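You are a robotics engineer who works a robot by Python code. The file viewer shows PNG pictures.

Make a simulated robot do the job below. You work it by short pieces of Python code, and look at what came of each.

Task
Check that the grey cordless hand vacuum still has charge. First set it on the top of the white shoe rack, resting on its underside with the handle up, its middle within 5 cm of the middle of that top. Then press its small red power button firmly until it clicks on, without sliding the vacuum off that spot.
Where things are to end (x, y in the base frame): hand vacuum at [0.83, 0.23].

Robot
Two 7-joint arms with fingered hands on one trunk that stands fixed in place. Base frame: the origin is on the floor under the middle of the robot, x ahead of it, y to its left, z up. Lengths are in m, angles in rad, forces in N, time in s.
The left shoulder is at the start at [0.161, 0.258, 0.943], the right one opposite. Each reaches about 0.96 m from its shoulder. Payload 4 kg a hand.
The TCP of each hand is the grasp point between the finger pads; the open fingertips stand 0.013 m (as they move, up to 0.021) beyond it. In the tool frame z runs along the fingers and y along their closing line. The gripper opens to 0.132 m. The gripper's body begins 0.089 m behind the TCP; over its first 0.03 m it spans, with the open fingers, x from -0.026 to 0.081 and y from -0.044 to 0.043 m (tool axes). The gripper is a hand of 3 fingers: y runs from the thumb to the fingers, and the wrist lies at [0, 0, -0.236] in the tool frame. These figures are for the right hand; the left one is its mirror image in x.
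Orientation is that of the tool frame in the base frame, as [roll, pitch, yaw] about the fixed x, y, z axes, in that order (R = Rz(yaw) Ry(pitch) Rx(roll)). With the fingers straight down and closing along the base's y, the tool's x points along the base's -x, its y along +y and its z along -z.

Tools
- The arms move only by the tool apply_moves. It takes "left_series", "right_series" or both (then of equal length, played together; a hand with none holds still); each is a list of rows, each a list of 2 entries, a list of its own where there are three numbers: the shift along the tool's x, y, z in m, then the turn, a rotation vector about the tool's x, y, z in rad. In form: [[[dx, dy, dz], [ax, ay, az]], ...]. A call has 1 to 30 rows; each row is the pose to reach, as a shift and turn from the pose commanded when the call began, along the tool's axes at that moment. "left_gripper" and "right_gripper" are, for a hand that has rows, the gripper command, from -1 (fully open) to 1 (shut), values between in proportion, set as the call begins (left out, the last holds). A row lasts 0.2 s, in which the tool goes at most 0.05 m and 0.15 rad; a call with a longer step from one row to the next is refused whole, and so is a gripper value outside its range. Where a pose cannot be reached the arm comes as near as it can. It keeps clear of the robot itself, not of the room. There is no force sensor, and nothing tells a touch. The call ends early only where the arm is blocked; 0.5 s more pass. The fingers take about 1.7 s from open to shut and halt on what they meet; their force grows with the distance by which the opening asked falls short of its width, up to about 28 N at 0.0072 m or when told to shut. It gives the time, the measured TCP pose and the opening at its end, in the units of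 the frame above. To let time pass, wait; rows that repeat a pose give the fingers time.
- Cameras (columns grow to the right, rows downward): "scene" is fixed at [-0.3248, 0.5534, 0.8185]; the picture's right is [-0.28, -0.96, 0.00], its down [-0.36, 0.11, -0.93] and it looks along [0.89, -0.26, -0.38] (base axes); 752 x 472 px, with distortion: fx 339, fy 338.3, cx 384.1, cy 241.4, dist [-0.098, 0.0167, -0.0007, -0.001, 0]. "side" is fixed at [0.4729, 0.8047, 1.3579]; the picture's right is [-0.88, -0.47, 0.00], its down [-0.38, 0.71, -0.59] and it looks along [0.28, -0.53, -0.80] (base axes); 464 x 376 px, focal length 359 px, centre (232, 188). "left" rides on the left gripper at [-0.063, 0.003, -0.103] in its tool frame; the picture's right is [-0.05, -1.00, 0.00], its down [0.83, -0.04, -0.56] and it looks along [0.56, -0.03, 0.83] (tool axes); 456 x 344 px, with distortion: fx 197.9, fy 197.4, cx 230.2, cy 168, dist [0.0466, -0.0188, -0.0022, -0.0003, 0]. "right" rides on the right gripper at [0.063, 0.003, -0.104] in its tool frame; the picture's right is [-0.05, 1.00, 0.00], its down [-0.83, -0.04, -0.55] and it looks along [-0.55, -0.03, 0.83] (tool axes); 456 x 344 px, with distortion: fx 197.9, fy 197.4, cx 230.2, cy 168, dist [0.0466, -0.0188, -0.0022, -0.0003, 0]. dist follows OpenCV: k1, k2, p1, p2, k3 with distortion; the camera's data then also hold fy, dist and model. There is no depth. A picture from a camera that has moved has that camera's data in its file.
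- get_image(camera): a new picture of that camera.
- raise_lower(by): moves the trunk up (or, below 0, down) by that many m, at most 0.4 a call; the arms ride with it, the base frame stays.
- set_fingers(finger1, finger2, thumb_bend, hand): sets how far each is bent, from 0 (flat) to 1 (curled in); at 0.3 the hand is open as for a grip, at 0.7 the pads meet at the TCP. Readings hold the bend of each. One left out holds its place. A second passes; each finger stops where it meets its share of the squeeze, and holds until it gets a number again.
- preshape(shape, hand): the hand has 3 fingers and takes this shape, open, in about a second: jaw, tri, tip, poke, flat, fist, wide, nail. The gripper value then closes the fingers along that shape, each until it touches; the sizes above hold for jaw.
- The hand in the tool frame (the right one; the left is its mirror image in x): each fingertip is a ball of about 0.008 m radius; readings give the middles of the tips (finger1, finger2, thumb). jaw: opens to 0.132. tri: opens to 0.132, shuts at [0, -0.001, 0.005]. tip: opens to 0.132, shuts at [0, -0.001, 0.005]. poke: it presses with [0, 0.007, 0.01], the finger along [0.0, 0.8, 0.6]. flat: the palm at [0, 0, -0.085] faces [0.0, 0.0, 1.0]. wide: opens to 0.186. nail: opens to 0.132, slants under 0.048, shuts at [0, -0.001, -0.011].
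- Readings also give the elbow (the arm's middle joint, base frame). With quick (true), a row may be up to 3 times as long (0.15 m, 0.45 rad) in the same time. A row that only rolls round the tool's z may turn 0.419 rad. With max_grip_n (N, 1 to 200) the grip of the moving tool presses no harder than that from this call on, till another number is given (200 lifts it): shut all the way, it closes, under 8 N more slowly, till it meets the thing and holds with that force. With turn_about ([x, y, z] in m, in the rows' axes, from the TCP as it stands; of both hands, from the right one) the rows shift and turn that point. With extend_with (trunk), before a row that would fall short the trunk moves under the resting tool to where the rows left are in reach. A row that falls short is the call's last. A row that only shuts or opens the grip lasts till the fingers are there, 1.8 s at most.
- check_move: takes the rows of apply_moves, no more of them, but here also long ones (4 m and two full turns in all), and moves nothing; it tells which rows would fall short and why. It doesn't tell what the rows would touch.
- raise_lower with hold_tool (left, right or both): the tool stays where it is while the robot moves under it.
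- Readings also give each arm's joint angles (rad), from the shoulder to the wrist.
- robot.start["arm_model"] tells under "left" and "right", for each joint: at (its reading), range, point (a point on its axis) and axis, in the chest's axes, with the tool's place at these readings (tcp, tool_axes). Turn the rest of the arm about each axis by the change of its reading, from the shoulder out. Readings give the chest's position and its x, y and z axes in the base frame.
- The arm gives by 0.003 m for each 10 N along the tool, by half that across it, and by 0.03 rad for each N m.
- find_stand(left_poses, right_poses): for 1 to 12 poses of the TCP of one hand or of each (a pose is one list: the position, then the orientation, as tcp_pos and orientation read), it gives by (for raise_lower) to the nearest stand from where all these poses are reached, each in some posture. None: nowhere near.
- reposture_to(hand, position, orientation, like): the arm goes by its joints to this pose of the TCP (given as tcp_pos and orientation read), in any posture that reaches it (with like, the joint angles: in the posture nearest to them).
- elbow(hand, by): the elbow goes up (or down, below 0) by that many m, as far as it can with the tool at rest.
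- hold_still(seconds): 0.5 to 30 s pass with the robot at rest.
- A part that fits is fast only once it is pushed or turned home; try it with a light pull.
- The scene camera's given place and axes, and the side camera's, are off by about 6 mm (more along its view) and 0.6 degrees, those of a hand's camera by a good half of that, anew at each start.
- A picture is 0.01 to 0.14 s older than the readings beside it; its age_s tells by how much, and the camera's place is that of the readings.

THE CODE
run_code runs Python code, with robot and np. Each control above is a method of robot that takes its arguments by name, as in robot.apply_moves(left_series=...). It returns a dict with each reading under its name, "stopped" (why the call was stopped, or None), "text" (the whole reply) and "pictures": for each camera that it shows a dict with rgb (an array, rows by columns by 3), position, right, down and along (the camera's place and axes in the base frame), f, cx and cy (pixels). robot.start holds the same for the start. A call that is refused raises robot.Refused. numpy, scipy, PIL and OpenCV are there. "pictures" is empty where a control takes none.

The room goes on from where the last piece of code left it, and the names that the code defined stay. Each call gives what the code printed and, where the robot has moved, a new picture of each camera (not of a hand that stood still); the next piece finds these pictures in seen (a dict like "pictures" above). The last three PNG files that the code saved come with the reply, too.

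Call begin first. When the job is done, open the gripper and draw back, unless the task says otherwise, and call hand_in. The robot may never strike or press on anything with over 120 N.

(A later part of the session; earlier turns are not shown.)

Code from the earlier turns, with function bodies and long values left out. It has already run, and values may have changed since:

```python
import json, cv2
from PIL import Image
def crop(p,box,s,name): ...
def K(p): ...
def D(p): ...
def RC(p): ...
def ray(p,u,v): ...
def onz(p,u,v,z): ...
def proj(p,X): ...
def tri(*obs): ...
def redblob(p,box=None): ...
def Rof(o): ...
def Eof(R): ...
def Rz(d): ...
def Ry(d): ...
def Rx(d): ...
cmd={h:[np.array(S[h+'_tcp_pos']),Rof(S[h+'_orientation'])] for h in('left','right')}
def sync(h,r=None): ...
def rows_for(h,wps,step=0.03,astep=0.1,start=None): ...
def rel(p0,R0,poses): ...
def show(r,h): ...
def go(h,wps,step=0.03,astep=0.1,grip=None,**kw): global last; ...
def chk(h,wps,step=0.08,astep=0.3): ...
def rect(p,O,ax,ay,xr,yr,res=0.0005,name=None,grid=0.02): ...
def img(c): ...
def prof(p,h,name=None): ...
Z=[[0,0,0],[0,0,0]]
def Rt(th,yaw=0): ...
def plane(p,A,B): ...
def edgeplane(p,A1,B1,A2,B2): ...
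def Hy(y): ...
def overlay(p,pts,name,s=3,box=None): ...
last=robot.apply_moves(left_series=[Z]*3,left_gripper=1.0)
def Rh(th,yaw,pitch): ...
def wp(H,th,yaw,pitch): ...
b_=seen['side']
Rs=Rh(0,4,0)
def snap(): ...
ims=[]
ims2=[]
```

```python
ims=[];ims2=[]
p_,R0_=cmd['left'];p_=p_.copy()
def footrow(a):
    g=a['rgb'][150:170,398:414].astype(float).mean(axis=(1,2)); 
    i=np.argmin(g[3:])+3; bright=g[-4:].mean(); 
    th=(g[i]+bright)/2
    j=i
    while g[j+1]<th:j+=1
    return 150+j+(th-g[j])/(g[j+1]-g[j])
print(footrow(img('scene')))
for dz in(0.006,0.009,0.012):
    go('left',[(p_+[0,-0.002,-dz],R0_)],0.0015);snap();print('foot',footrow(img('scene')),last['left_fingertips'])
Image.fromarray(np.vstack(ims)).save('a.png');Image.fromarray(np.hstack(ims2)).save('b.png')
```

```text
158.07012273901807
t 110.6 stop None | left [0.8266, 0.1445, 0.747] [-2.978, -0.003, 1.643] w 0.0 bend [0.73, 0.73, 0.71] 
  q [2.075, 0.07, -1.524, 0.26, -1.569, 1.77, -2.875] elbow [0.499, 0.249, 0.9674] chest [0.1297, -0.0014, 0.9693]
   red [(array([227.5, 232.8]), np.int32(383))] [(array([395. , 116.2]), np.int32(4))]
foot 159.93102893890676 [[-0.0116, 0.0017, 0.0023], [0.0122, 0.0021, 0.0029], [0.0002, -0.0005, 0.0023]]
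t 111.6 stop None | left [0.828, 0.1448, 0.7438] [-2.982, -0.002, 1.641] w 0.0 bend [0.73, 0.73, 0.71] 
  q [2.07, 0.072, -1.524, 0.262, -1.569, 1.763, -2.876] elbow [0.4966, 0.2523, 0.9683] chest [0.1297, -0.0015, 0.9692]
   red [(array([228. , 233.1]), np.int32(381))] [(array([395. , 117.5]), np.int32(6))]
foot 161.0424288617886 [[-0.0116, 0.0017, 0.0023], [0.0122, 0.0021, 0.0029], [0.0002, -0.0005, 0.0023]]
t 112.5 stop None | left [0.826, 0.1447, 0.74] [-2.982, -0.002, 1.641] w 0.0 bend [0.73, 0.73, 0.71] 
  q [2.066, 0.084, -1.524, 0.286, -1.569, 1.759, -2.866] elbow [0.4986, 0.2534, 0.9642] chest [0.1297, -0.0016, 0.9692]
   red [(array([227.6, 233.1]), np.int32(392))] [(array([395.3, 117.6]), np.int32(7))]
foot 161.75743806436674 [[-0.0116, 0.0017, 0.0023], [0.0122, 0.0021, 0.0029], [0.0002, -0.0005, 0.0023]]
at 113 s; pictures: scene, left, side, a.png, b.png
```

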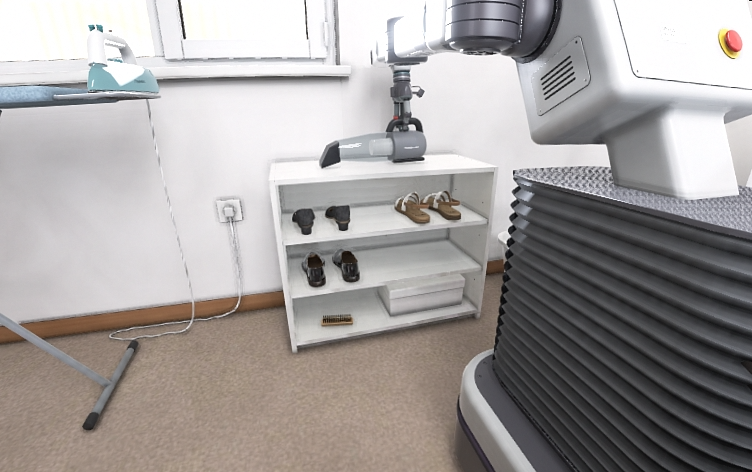

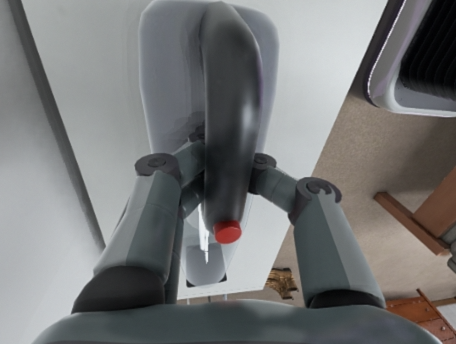

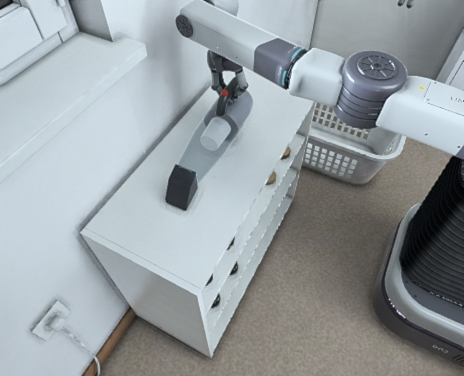

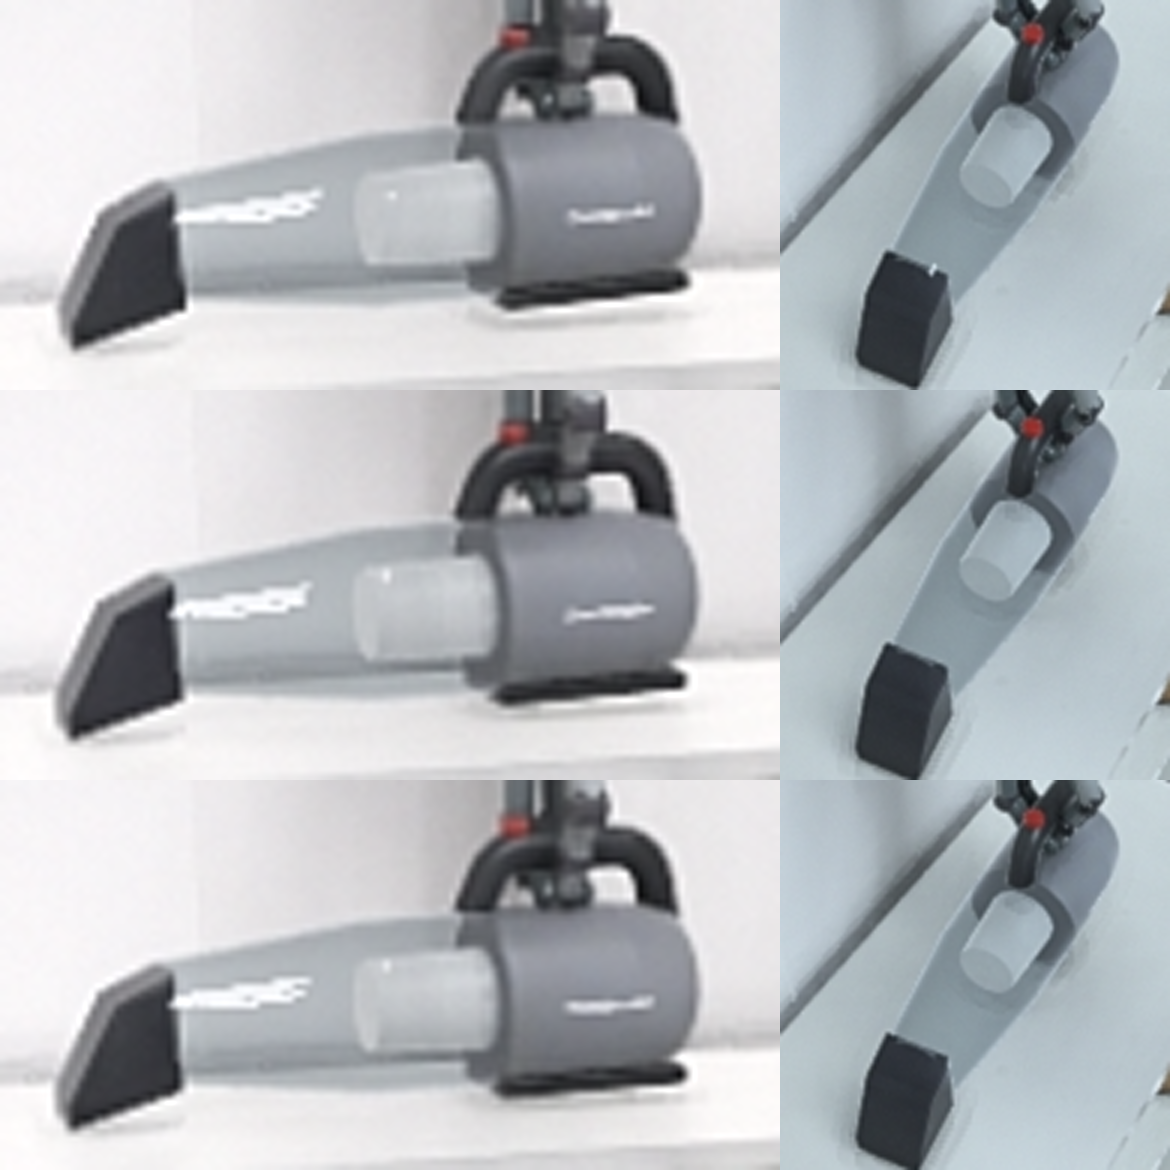

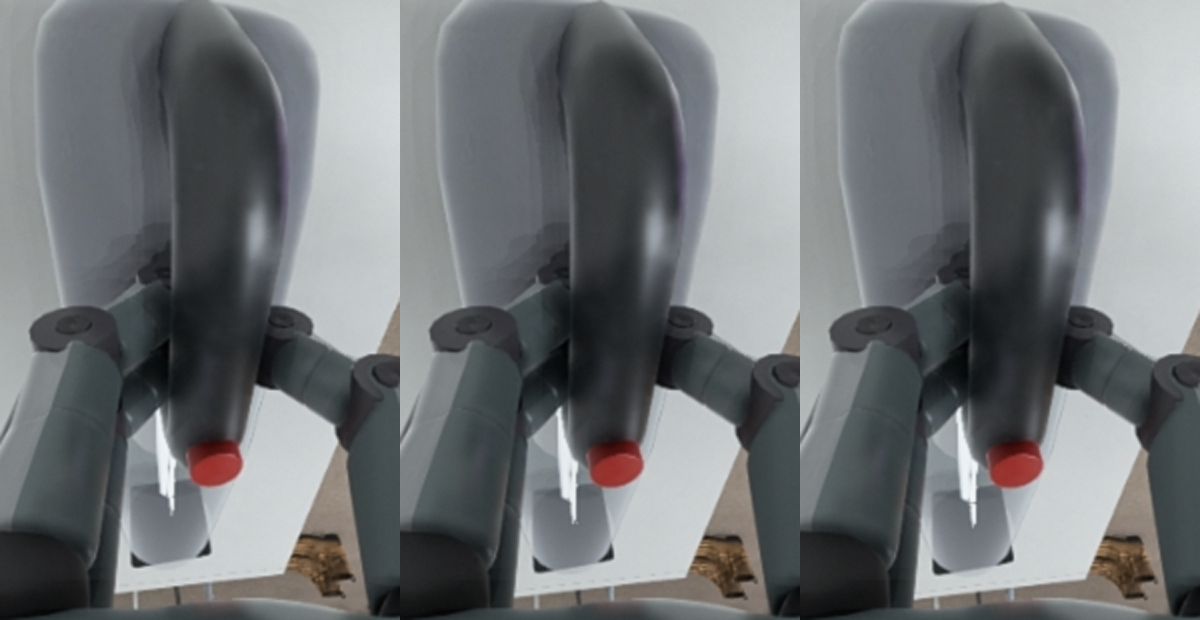

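```python
ims=[];ims2=[]
H0=cmd['left'][0]-cmd['left'][1][:,2]*0.016;print(H0)
ref=img('side')['rgb'][110:215,150:235].astype(float)
for g,dz,th in((0.88,0.001,-6),(0.75,0.004,-2),(0.62,0.007,0)):
    go('left',[wp(H0+[0,0,dz],th,3,0)],0.001,0.015,grip=g)
    snap();dif=np.abs(img('side')['rgb'][110:215,150:235]-ref).mean()
    print('g',g,'err',(np.array(last['left_tcp_pos'])-cmd['left'][0]).round(4),'foot',footrow(img('scene')),'dif',round(dif,1),last['left_fingertips'])
    if last['left_tcp_pos'][2]-cmd['left'][0][2]>0.003:break
Image.fromarray(np.vstack(ims)).save('a.png');Image.fromarray(np.hstack(ims2)).save('b.png')
```

```text
[0.826 0.144 0.757]
t 113.8 stop None | left [0.8258, 0.1453, 0.7402] [-3.025, 0.006, 1.623] w 0.0099 bend [0.68, 0.68, 0.68] 
  q [2.063, 0.161, -1.518, 0.436, -1.571, 1.717, -2.812] elbow [0.4952, 0.2842, 0.9655] chest [0.1281, -0.0014, 0.9691]
   red [(array([216.8, 227.9]), np.int32(395))] [(array([732.4,  41.3]), np.int32(203))]
g 0.88 err [ 0.0015  0.0014 -0.0019] foot 162.86899380005167 dif 4.1 [[-0.0119, 0.0129, 0.0034], [0.0116, 0.013, 0.0048], [-0.0001, -0.0119, 0.0025]]
t 115.3 stop None | left [0.8271, 0.1444, 0.745] [-3.09, 0.0, 1.628] w 0.0188 bend [0.64, 0.64, 0.65] 
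  q [2.066, 0.232, -1.518, 0.583, -1.583, 1.665, -2.733] elbow [0.4946, 0.3057, 0.9657] chest [0.1278, -0.0014, 0.9691]
   red [(array([211.7, 225.6]), np.int32(395))] [(array([394.7, 118. ]), np.int32(7))]
g 0.75 err [ 0.0017  0.0004 -0.    ] foot 161.86192908653845 dif 8.4 [[-0.0116, 0.0177, 0.0052], [0.0112, 0.0177, 0.0048], [0.0008, -0.0172, 0.0044]]
t 116.6 stop None | left [0.8272, 0.1438, 0.7466] [-3.134, -0.007, 1.629] w 0.0272 bend [0.6, 0.6, 0.62] 
  q [2.073, 0.271, -1.522, 0.667, -1.599, 1.635, -2.688] elbow [0.4903, 0.3192, 0.9715] chest [0.1282, -0.0014, 0.969]
   red [(array([210.5, 221.5]), np.int32(396))] [(array([395.1, 117.8]), np.int32(8))]
g 0.62 err [ 0.0012 -0.0002 -0.0014] foot 160.89947788697788 dif 12.9 [[-0.0118, 0.0237, 0.0064], [0.0123, 0.0248, 0.0049], [-0.0003, -0.0206, 0.0042]]
at 117 s; pictures: scene, left, side, a.png, b.png
```

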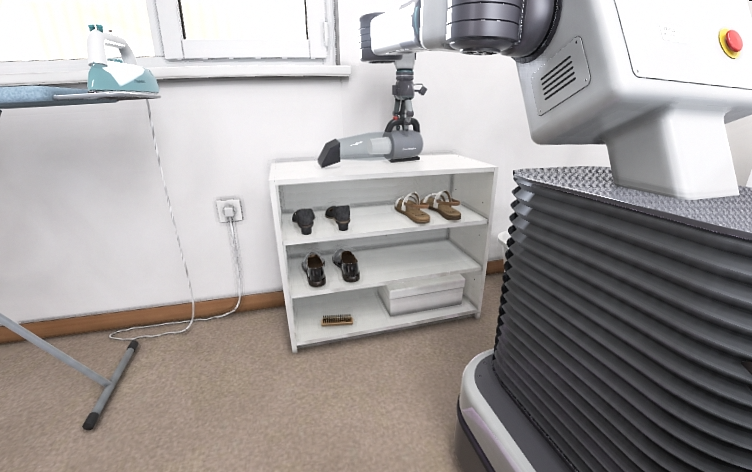

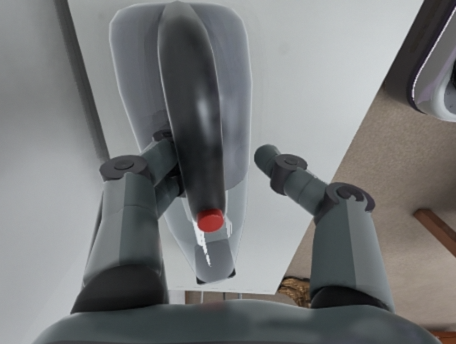

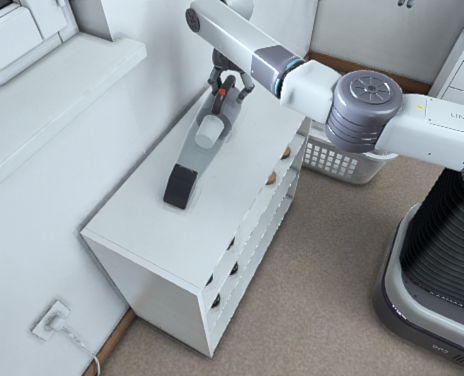

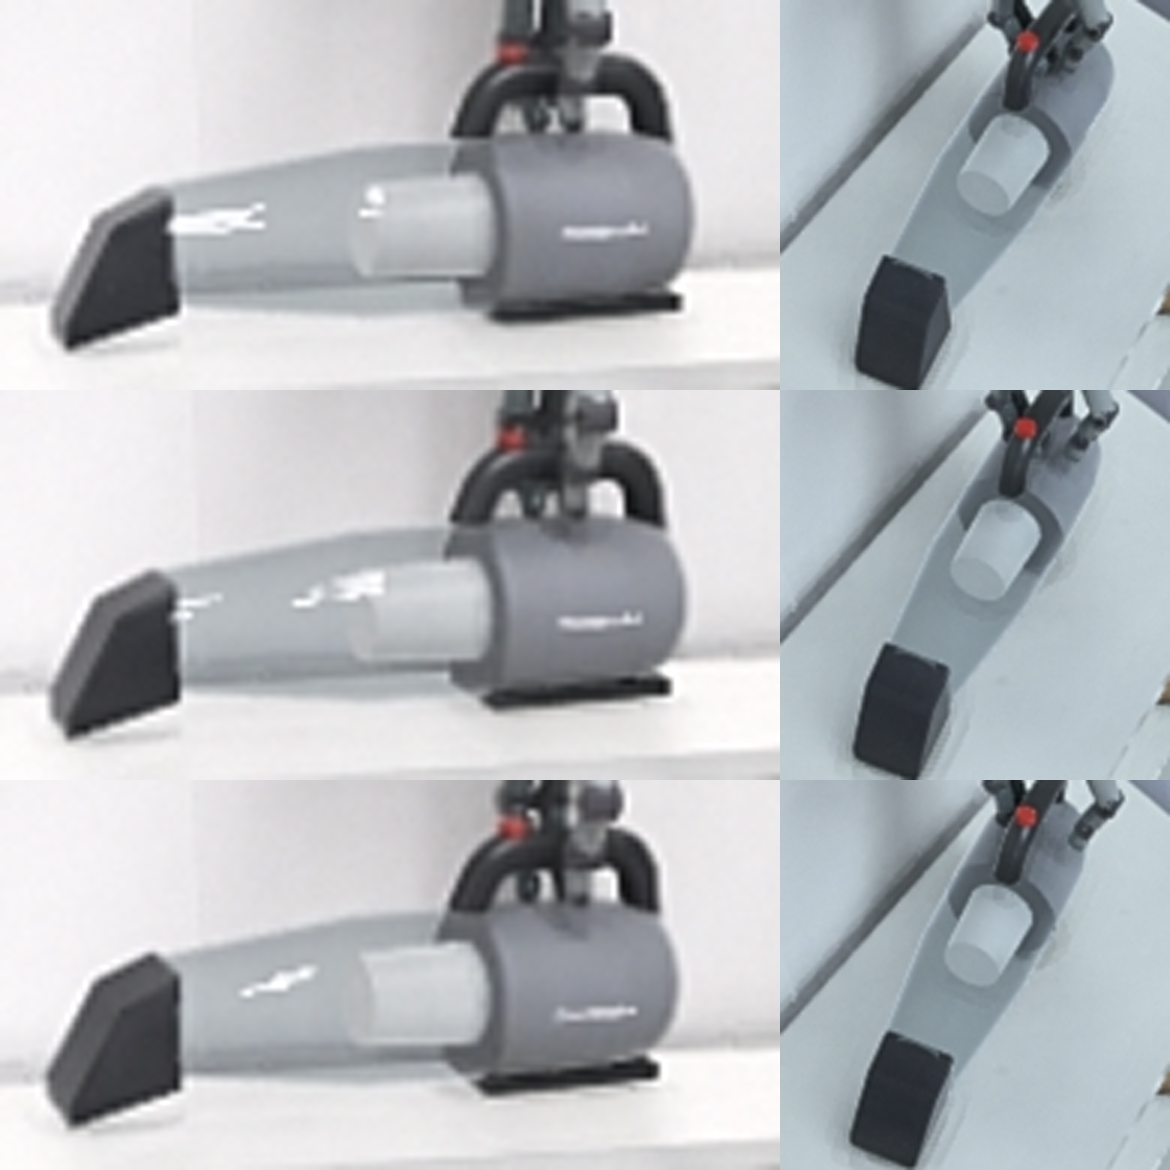

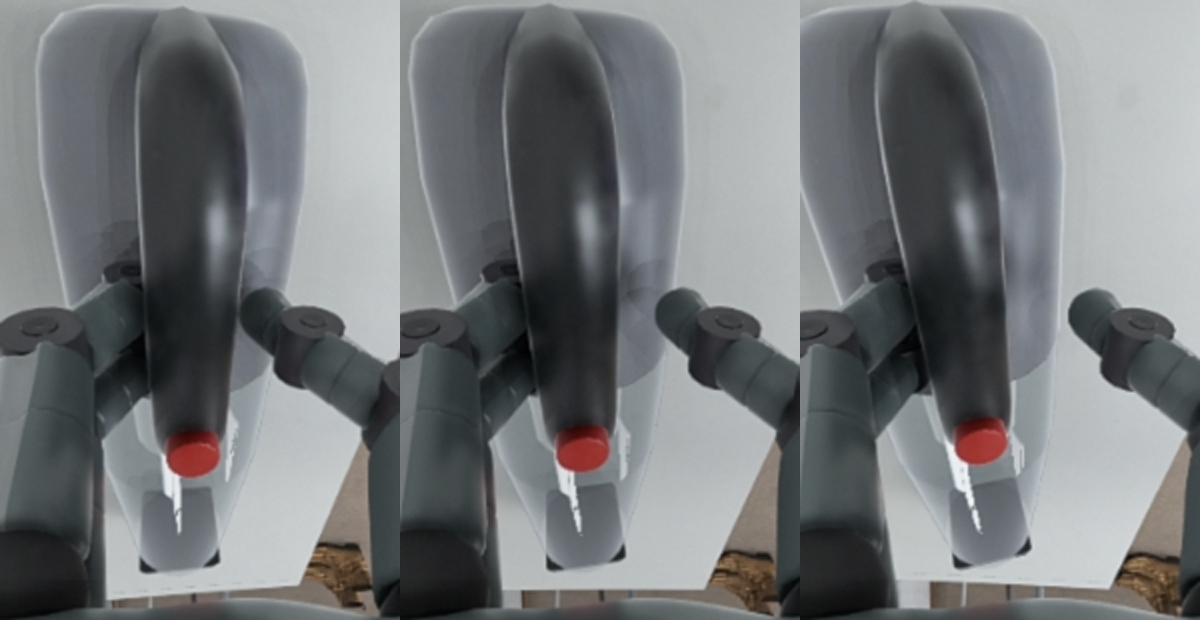

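```python
ims=[];ims2=[]
for g in(0.75,0.88,1.0):
    last=robot.apply_moves(left_series=[Z]*3,left_gripper=g)
    snap();print('g',g,'err',(np.array(last['left_tcp_pos'])-cmd['left'][0]).round(4),'foot',footrow(img('scene')),last['left_fingertips'])
Image.fromarray(np.vstack(ims)).save('a.png');Image.fromarray(np.hstack(ims2)).save('b.png')
```

```text
red [(array([224.7, 214.7]), np.int32(382))] [(array([395.8, 119.4]), np.int32(5))]
g 0.75 err [ 0.0025  0.0005 -0.0004] foot 163.36049930811808 [[-0.0118, 0.0154, 0.0051], [0.0115, 0.0185, 0.0044], [-0.0003, -0.0126, 0.0031]]
   red [(array([222.3, 227.1]), np.int32(379))] [(array([395.2, 117.2]), np.int32(6))]
g 0.88 err [ 0.0021  0.0005 -0.0025] foot 161.26484153263954 [[-0.0125, 0.0061, 0.0032], [0.012, 0.0089, 0.0025], [-0.0002, -0.0046, 0.0016]]
   red [(array([221.1, 228. ]), np.int32(381))] [(array([394.8, 117.2]), np.int32(6))]
g 1.0 err [ 0.0022  0.0008 -0.0025] foot 161.0350777271509 [[-0.0119, 0.0046, 0.0016], [0.0117, 0.007, 0.0016], [-0.0006, -0.0018, 0.0006]]
at 121 s; pictures: scene, left, side, a.png, b.png
```

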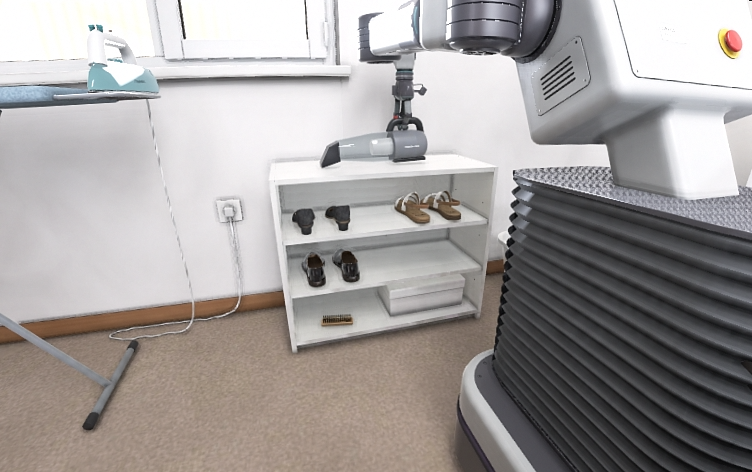

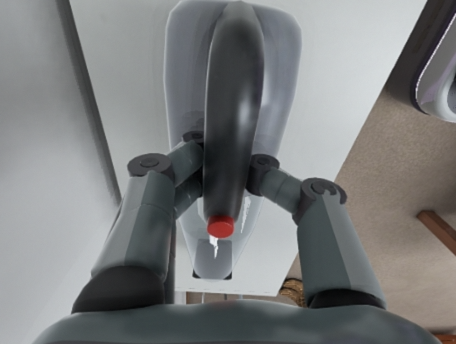

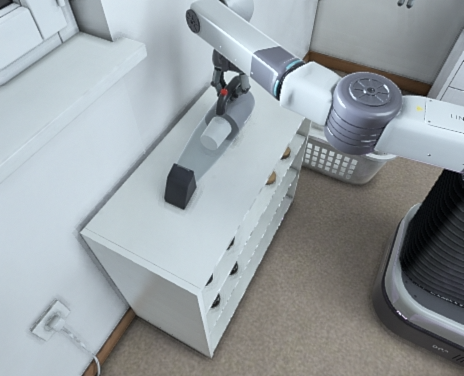

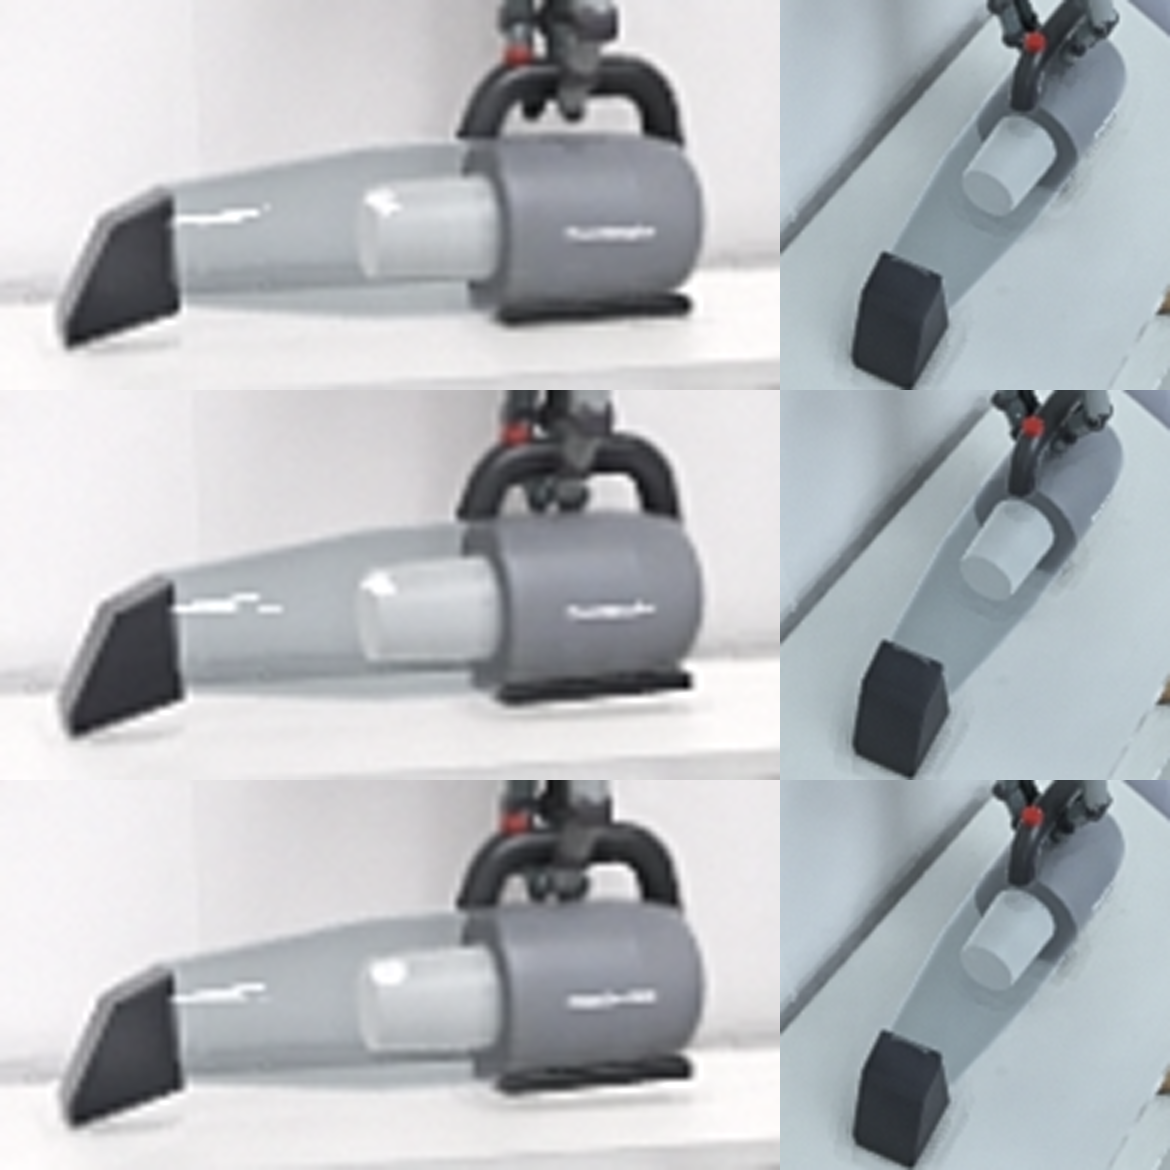

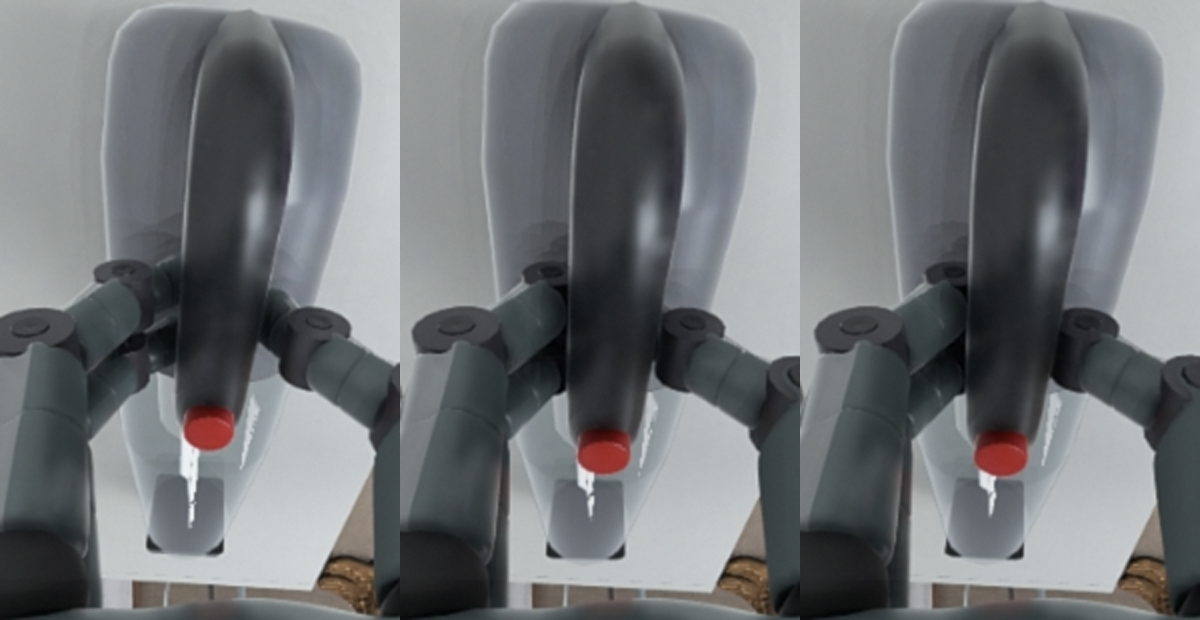

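```python
ims=[];ims2=[]
Rs=cmd['left'][1];p_=cmd['left'][0].copy();print(p_)
def st(z,g,x=None):
    p=cmd['left'][0].copy();p[2]=z
    if x is not None:p[0]=x
    go('left',[(p,Rs)],0.0015,grip=g)
    snap();print('g',g,'err',(np.array(last['left_tcp_pos'])-cmd['left'][0]).round(4),'foot',footrow(img('scene')),last['left_fingertips'])
st(0.738,1.0)
st(0.738,0.88)
Image.fromarray(np.vstack(ims)).save('a.png');Image.fromarray(np.hstack(ims2)).save('b.png')
```

```text
[0.826 0.144 0.748]
t 122.8 stop None | left [0.8279, 0.1436, 0.7369] [3.142, 0.002, 1.625] w 0.0034 bend [0.73, 0.72, 0.75] 
  q [2.058, 0.281, -1.522, 0.682, -1.6, 1.613, -2.684] elbow [0.4921, 0.3214, 0.9636] chest [0.1279, -0.0012, 0.9701]
   red [(array([220.8, 230. ]), np.int32(403))] [(array([396. , 119.2]), np.int32(4))]
g 1.0 err [ 0.0019 -0.0004 -0.0011] foot 163.30666027791088 [[-0.0122, 0.0046, 0.0023], [0.0125, 0.004, 0.0021], [0.0007, -0.0015, 0.0005]]
t 124.7 stop None | left [0.8278, 0.1439, 0.7374] [-3.137, 0.002, 1.626] w 0.0063 bend [0.72, 0.71, 0.72] 
  q [2.058, 0.274, -1.524, 0.672, -1.6, 1.618, -2.691] elbow [0.4939, 0.3192, 0.9597] chest [0.1276, -0.0014, 0.97]
   red [(array([221.2, 229.7]), np.int32(400))] [(array([733.2,  41.3]), np.int32(200))]
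g 0.88 err [ 0.0018 -0.0001 -0.0006] foot 163.3057986196697 [[-0.012, 0.0048, 0.0018], [0.0123, 0.0066, 0.0017], [0.0002, -0.0029, -0.0002]]
at 125 s; pictures: scene, left, side, a.png, b.png
```

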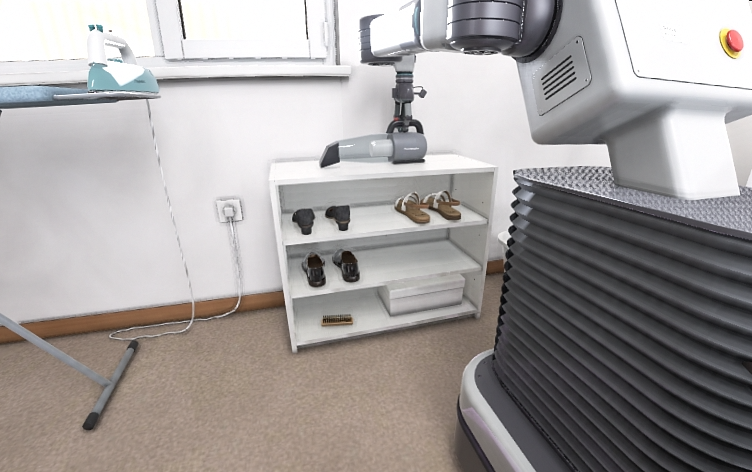

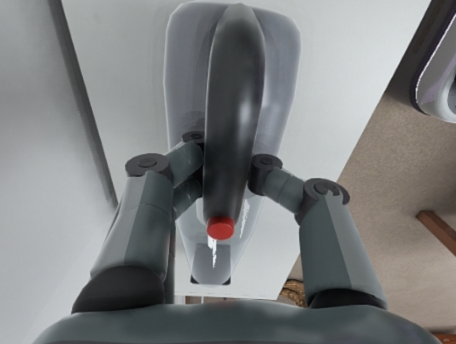

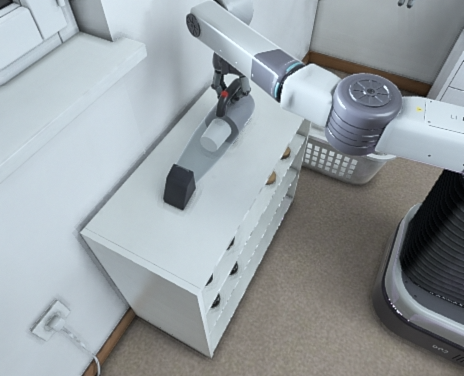

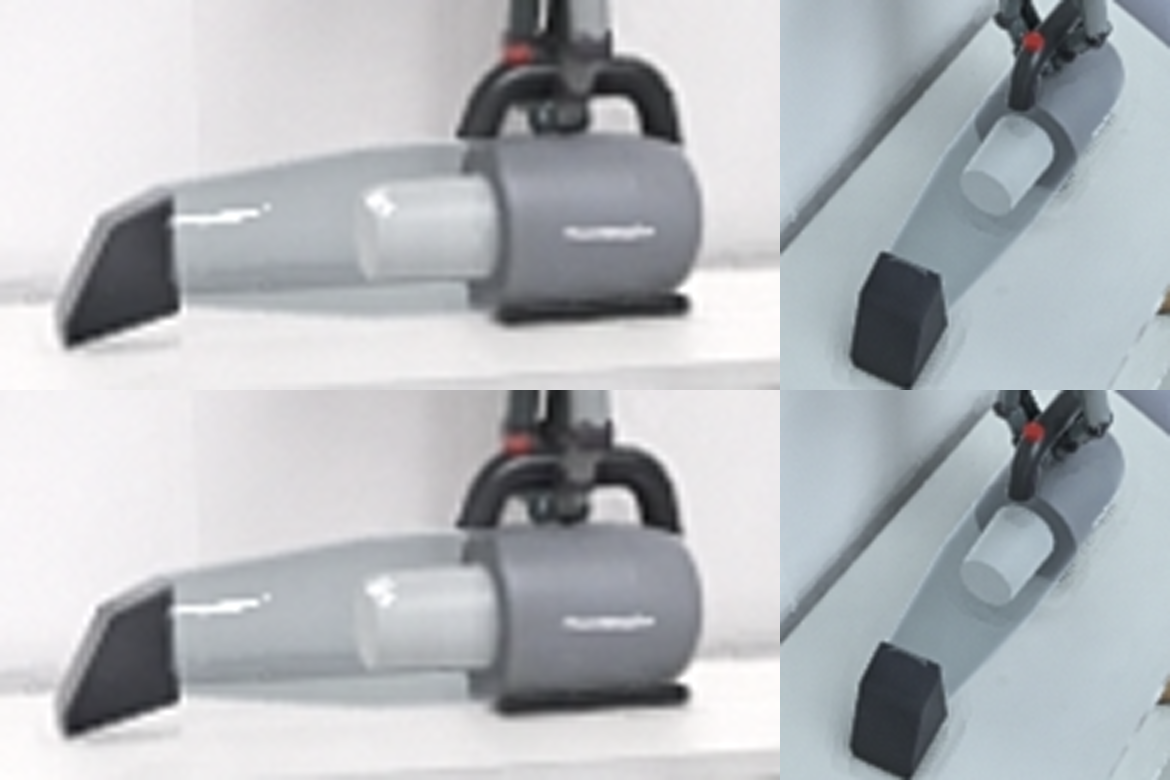

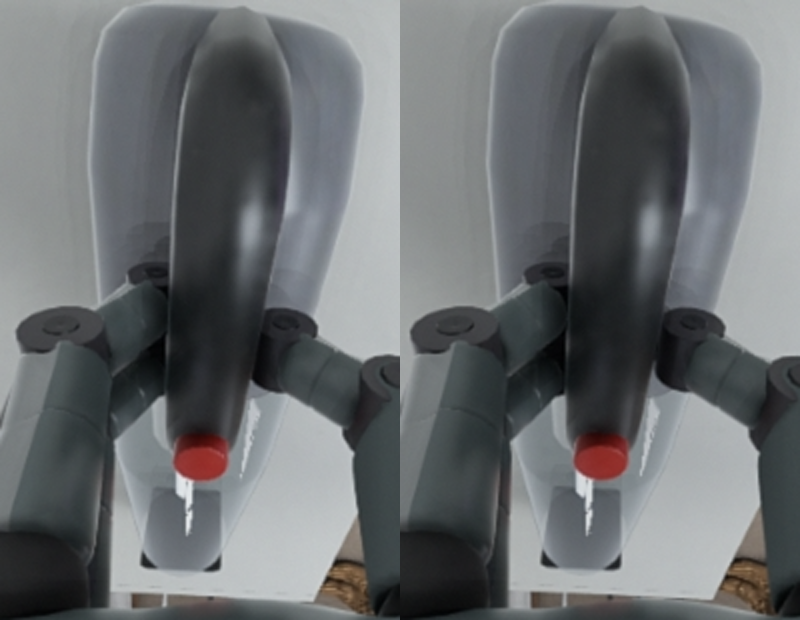

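```python
ims=[];ims2=[]
for z,g,x in((0.739,0.78,0.827),(0.7405,0.66,0.828),(0.742,0.5,0.828)):
    st(z,g,x)
    if abs(footrow(img('scene'))-163.3)>0.25: print('moved');break
Image.fromarray(np.vstack(ims)).save('a.png');Image.fromarray(np.hstack(ims2)).save('b.png')
```

```text
t 125.4 stop None | left [0.829, 0.1454, 0.7373] [-3.136, -0.001, 1.626] w 0.0132 bend [0.7, 0.69, 0.68] 
  q [2.059, 0.272, -1.524, 0.667, -1.6, 1.618, -2.693] elbow [0.4916, 0.3194, 0.964] chest [0.1276, -0.0013, 0.97]
   red [(array([216. , 227.9]), np.int32(410))] [(array([394.8, 118.6]), np.int32(5))]
g 0.78 err [ 0.002   0.0014 -0.0017] foot 163.09894596199524 [[-0.0122, 0.0097, 0.0022], [0.0124, 0.0118, 0.002], [0.0006, -0.0059, -0.0002]]
t 126.6 stop None | left [0.8282, 0.1441, 0.7409] [-3.136, -0.001, 1.627] w 0.0283 bend [0.63, 0.56, 0.63] 
  q [2.063, 0.267, -1.522, 0.656, -1.599, 1.623, -2.698] elbow [0.4917, 0.3186, 0.9651] chest [0.1275, -0.0012, 0.97]
   red [(array([206.3, 224.1]), np.int32(406))] [(array([394.8, 118.8]), np.int32(6))]
g 0.66 err [0.0002 0.0001 0.0004] foot 162.6160506063433 [[-0.0119, 0.0203, 0.0037], [0.012, 0.031, 0.0071], [-0.0001, -0.0199, 0.004]]
moved
at 127 s; pictures: scene, left, side, a.png, b.png
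```

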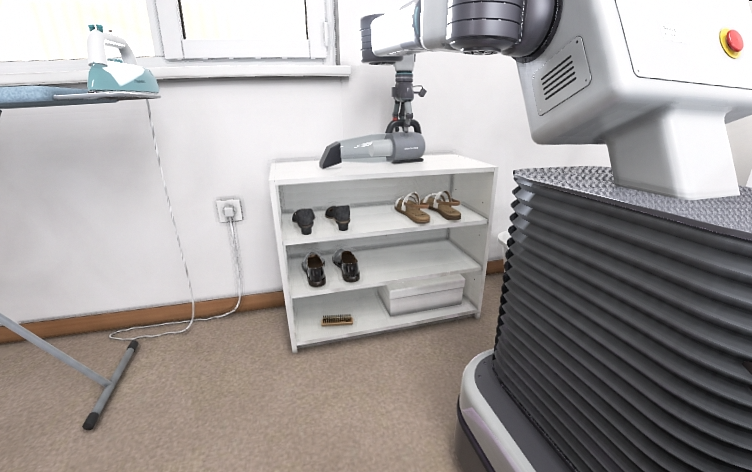

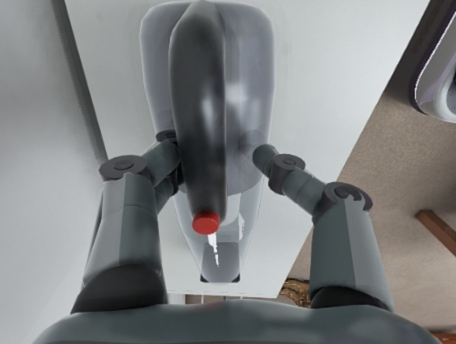

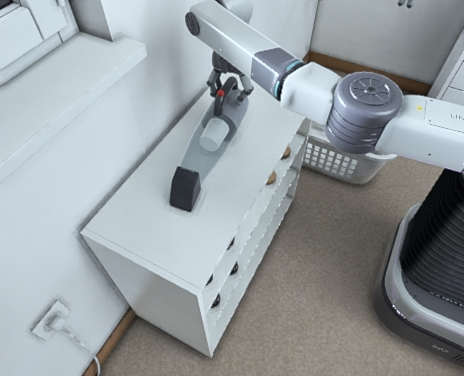

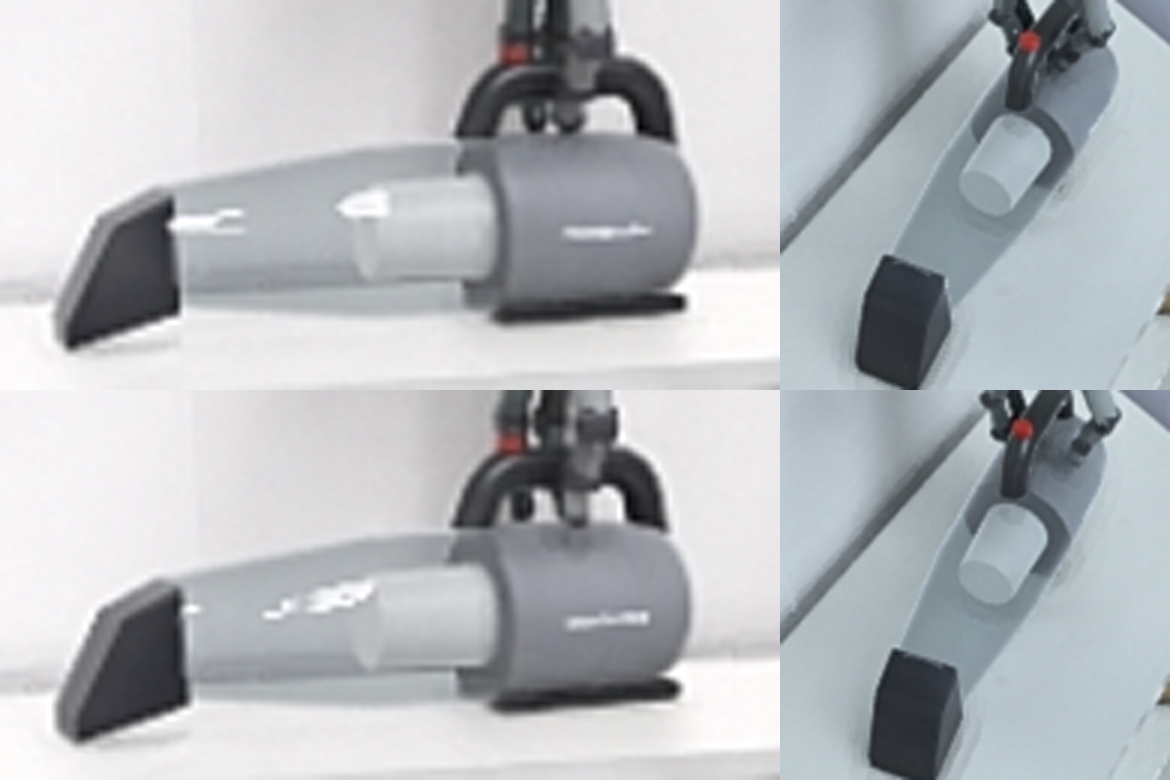

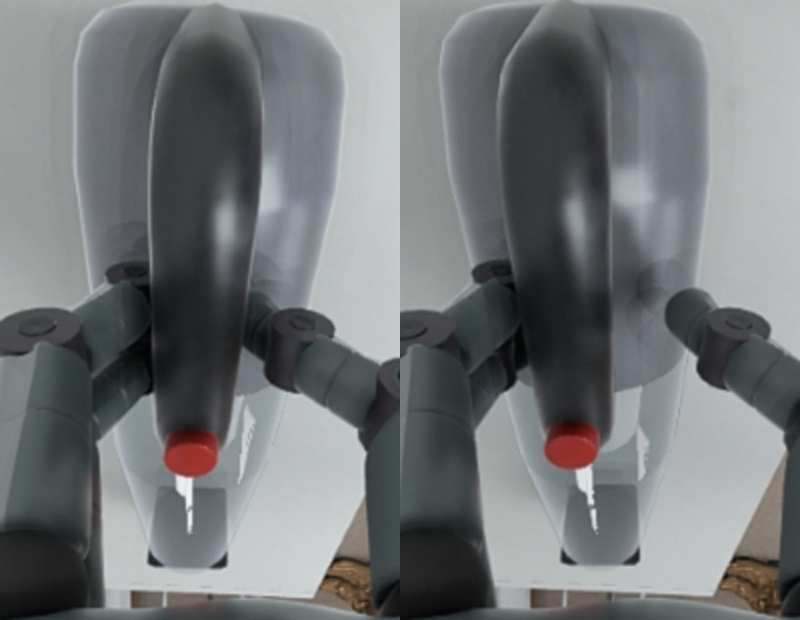

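```python
ims=[];ims2=[]
last=robot.hold_still(seconds=0.6);print(last['left_fingertips'],last['left_bend']);snap()
p=cmd['left'][0].copy();p[0]+=0.006;p[2]=0.7415
go('left',[(p,Rs)],0.003,grip=0.76);snap();print(footrow(img('scene')),last['left_fingertips'])
p=p.copy();p[0]+=0.005;p[2]=0.742
go('left',[(p,Rs)],0.002);snap();print(footrow(img('scene')),last['left_fingertips'])
Image.fromarray(np.vstack(ims)).save('a.png');Image.fromarray(np.hstack(ims2)).save('b.png')
```

```text
[[-0.0119, 0.0203, 0.0037], [0.0119, 0.0218, 0.0048], [-0.0001, -0.0199, 0.004]] [0.63, 0.61, 0.63]
   red [(array([206.9, 223.4]), np.int32(413))] [(array([394.8, 118.8]), np.int32(6))]
t 128.4 stop None | left [0.8361, 0.1443, 0.7415] [3.141, -0.003, 1.626] w 0.0149 bend [0.62, 0.64, 0.65] 
  q [2.066, 0.243, -1.524, 0.607, -1.602, 1.62, -2.721] elbow [0.4938, 0.3103, 0.9678] chest [0.1276, -0.0014, 0.9701]
   red [(array([223. , 223.6]), np.int32(393))] [(array([395.2, 118.8]), np.int32(6))]
162.83801886792452 [[-0.0128, 0.0197, 0.0072], [0.0123, 0.0184, 0.0056], [-0.0007, -0.02, 0.0061]]
t 129.5 stop None | left [0.8424, 0.145, 0.7418] [3.141, -0.003, 1.626] w 0.0156 bend [0.65, 0.65, 0.65] 
  q [2.068, 0.216, -1.524, 0.553, -1.604, 1.618, -2.749] elbow [0.4973, 0.3009, 0.9655] chest [0.1279, -0.0014, 0.9699]
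   red [(array([233.5, 224.2]), np.int32(390))] [(array([395. , 118.7]), np.int32(7))]
162.84424132767657 [[-0.0122, 0.0152, 0.0054], [0.0117, 0.0166, 0.0052], [0.0, -0.017, 0.0041]]
at 130 s; pictures: scene, left, side, a.png, b.png
```

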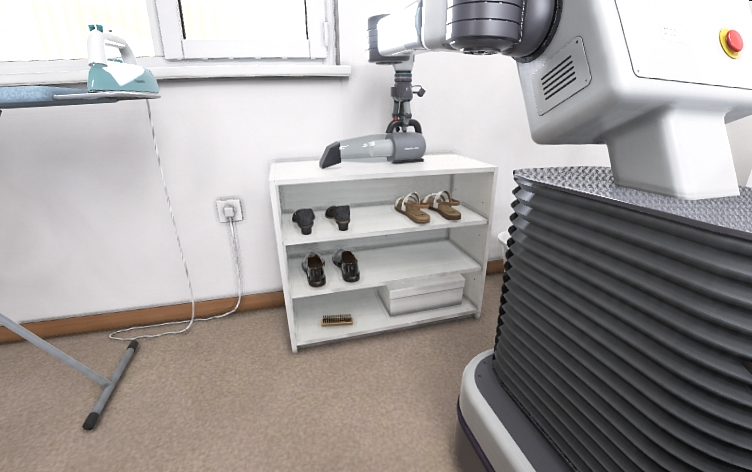

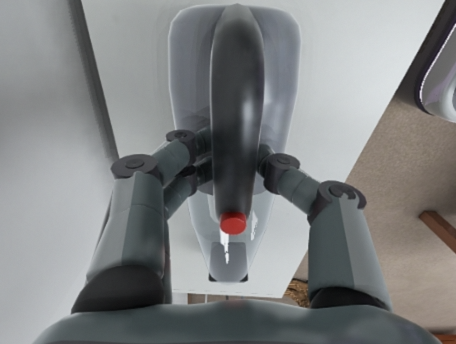

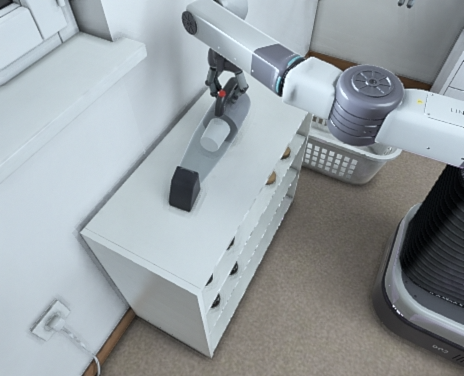

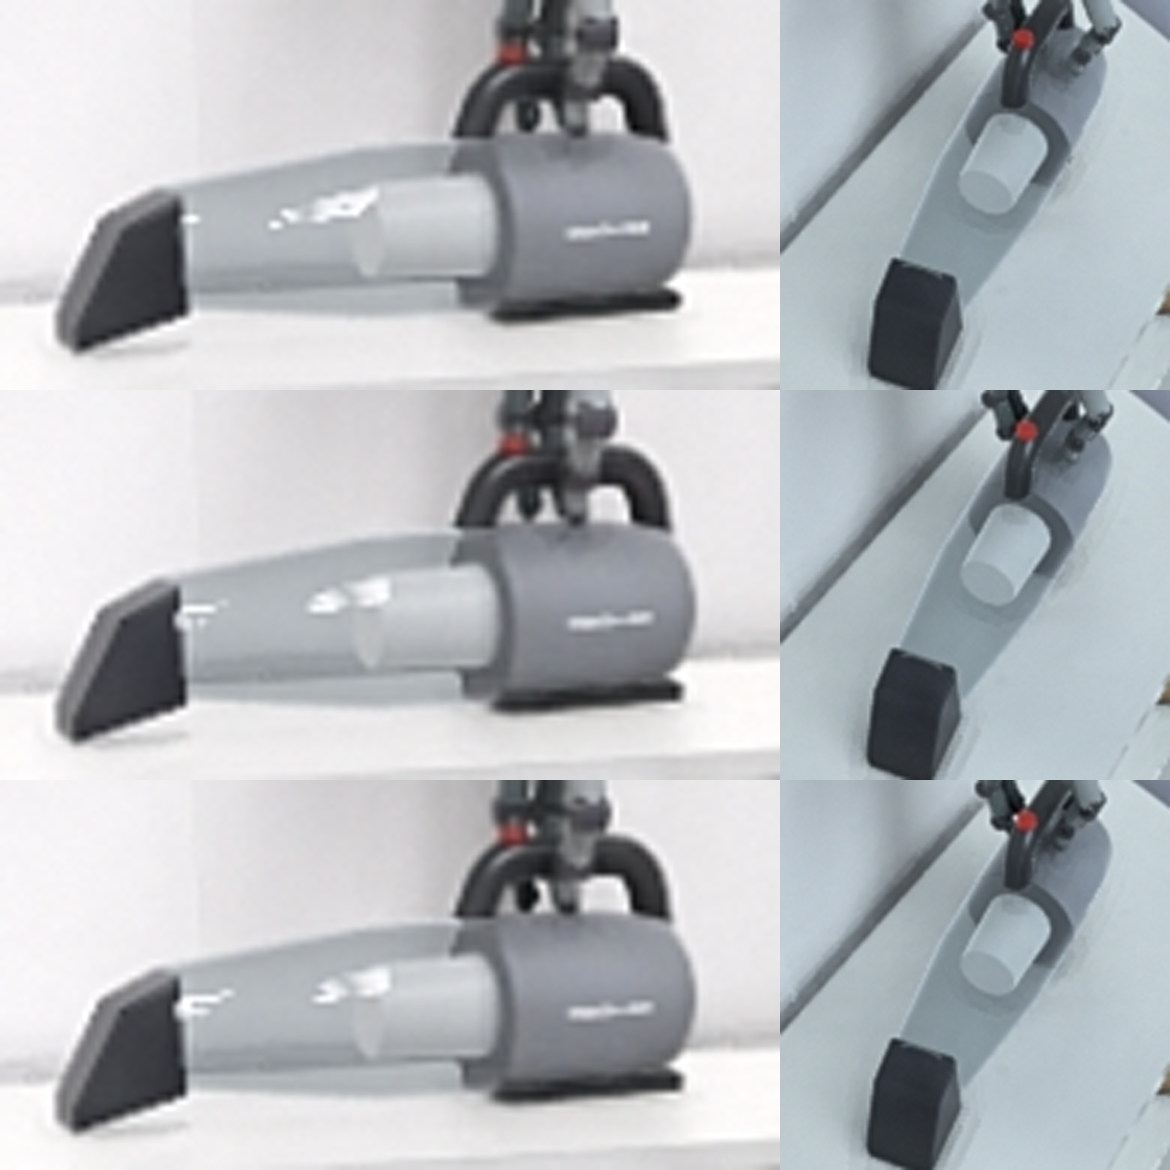

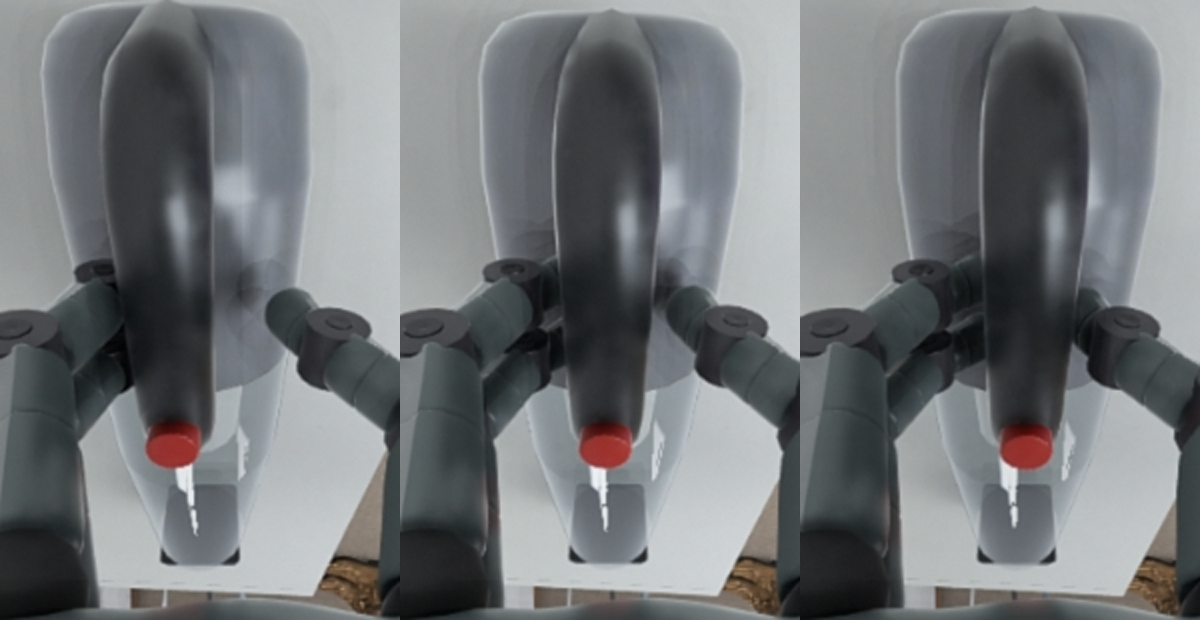

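```python
ims=[];ims2=[]
ok=True
for z,g in((0.743,0.6),(0.746,0.35),(0.755,0.0)):
    st(z,g)
    if abs(footrow(img('scene'))-162.84)>0.2: print('moved');ok=False;break
Image.fromarray(np.vstack(ims)).save('a.png');Image.fromarray(np.hstack(ims2)).save('b.png')
if ok:
    p=cmd['left'][0].copy();p[2]=0.85
    go('left',[(p,Rs)],0.012)
```

```text
t 130.3 stop None | left [0.8425, 0.1451, 0.741] [3.141, -0.003, 1.626] w 0.0254 bend [0.62, 0.62, 0.62] 
  q [2.068, 0.213, -1.524, 0.548, -1.604, 1.618, -2.752] elbow [0.494, 0.3, 0.9657] chest [0.1279, -0.0014, 0.9699]
   red [(array([234. , 223.6]), np.int32(391))] [(array([395.2, 118.8]), np.int32(6))]
g 0.6 err [ 0.0035  0.0011 -0.002 ] foot 162.83951231649664 [[-0.0117, 0.0218, 0.0062], [0.0113, 0.0209, 0.0051], [-0.0001, -0.0225, 0.0041]]
t 131.7 stop None | left [0.8404, 0.145, 0.7444] [3.141, -0.003, 1.626] w 0.0415 bend [0.57, 0.57, 0.57] 
  q [2.072, 0.22, -1.522, 0.562, -1.602, 1.623, -2.744] elbow [0.497, 0.3043, 0.965] chest [0.1279, -0.0014, 0.9699]
   red [(array([231. , 219.5]), np.int32(390))] [(array([395. , 118.7]), np.int32(7))]
g 0.35 err [ 0.0014  0.001  -0.0016] foot 162.82949949443883 [[-0.0117, 0.0292, 0.0062], [0.0125, 0.0293, 0.0062], [0.0002, -0.0299, 0.0036]]
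t 133.3 stop None | left [0.8417, 0.1455, 0.7533] [3.141, -0.003, 1.626] w 0.0651 bend [0.5, 0.5, 0.5] 
  q [2.086, 0.22, -1.52, 0.559, -1.6, 1.637, -2.747] elbow [0.4957, 0.2997, 0.9687] chest [0.1279, -0.0014, 0.97]
   red [(array([231.3, 206.9]), np.int32(359))] [(array([394.8, 118.8]), np.int32(6))]
g 0.0 err [ 0.0027  0.0015 -0.0017] foot 162.82635067533766 [[-0.0121, 0.0408, 0.0069], [0.0124, 0.04, 0.0066], [-0.0004, -0.0422, 0.0038]]
t 135.3 stop None | left [0.8398, 0.1441, 0.8502] [-3.141, -0.001, 1.626] w 0.0651 bend [0.5, 0.5, 0.5] 
  q [2.22, 0.145, -1.501, 0.414, -1.587, 1.77, -2.813] elbow [0.4894, 0.2746, 1.016] chest [0.1277, -0.0016, 0.97]
at 135 s; pictures: scene, left, side, a.png, b.png
```

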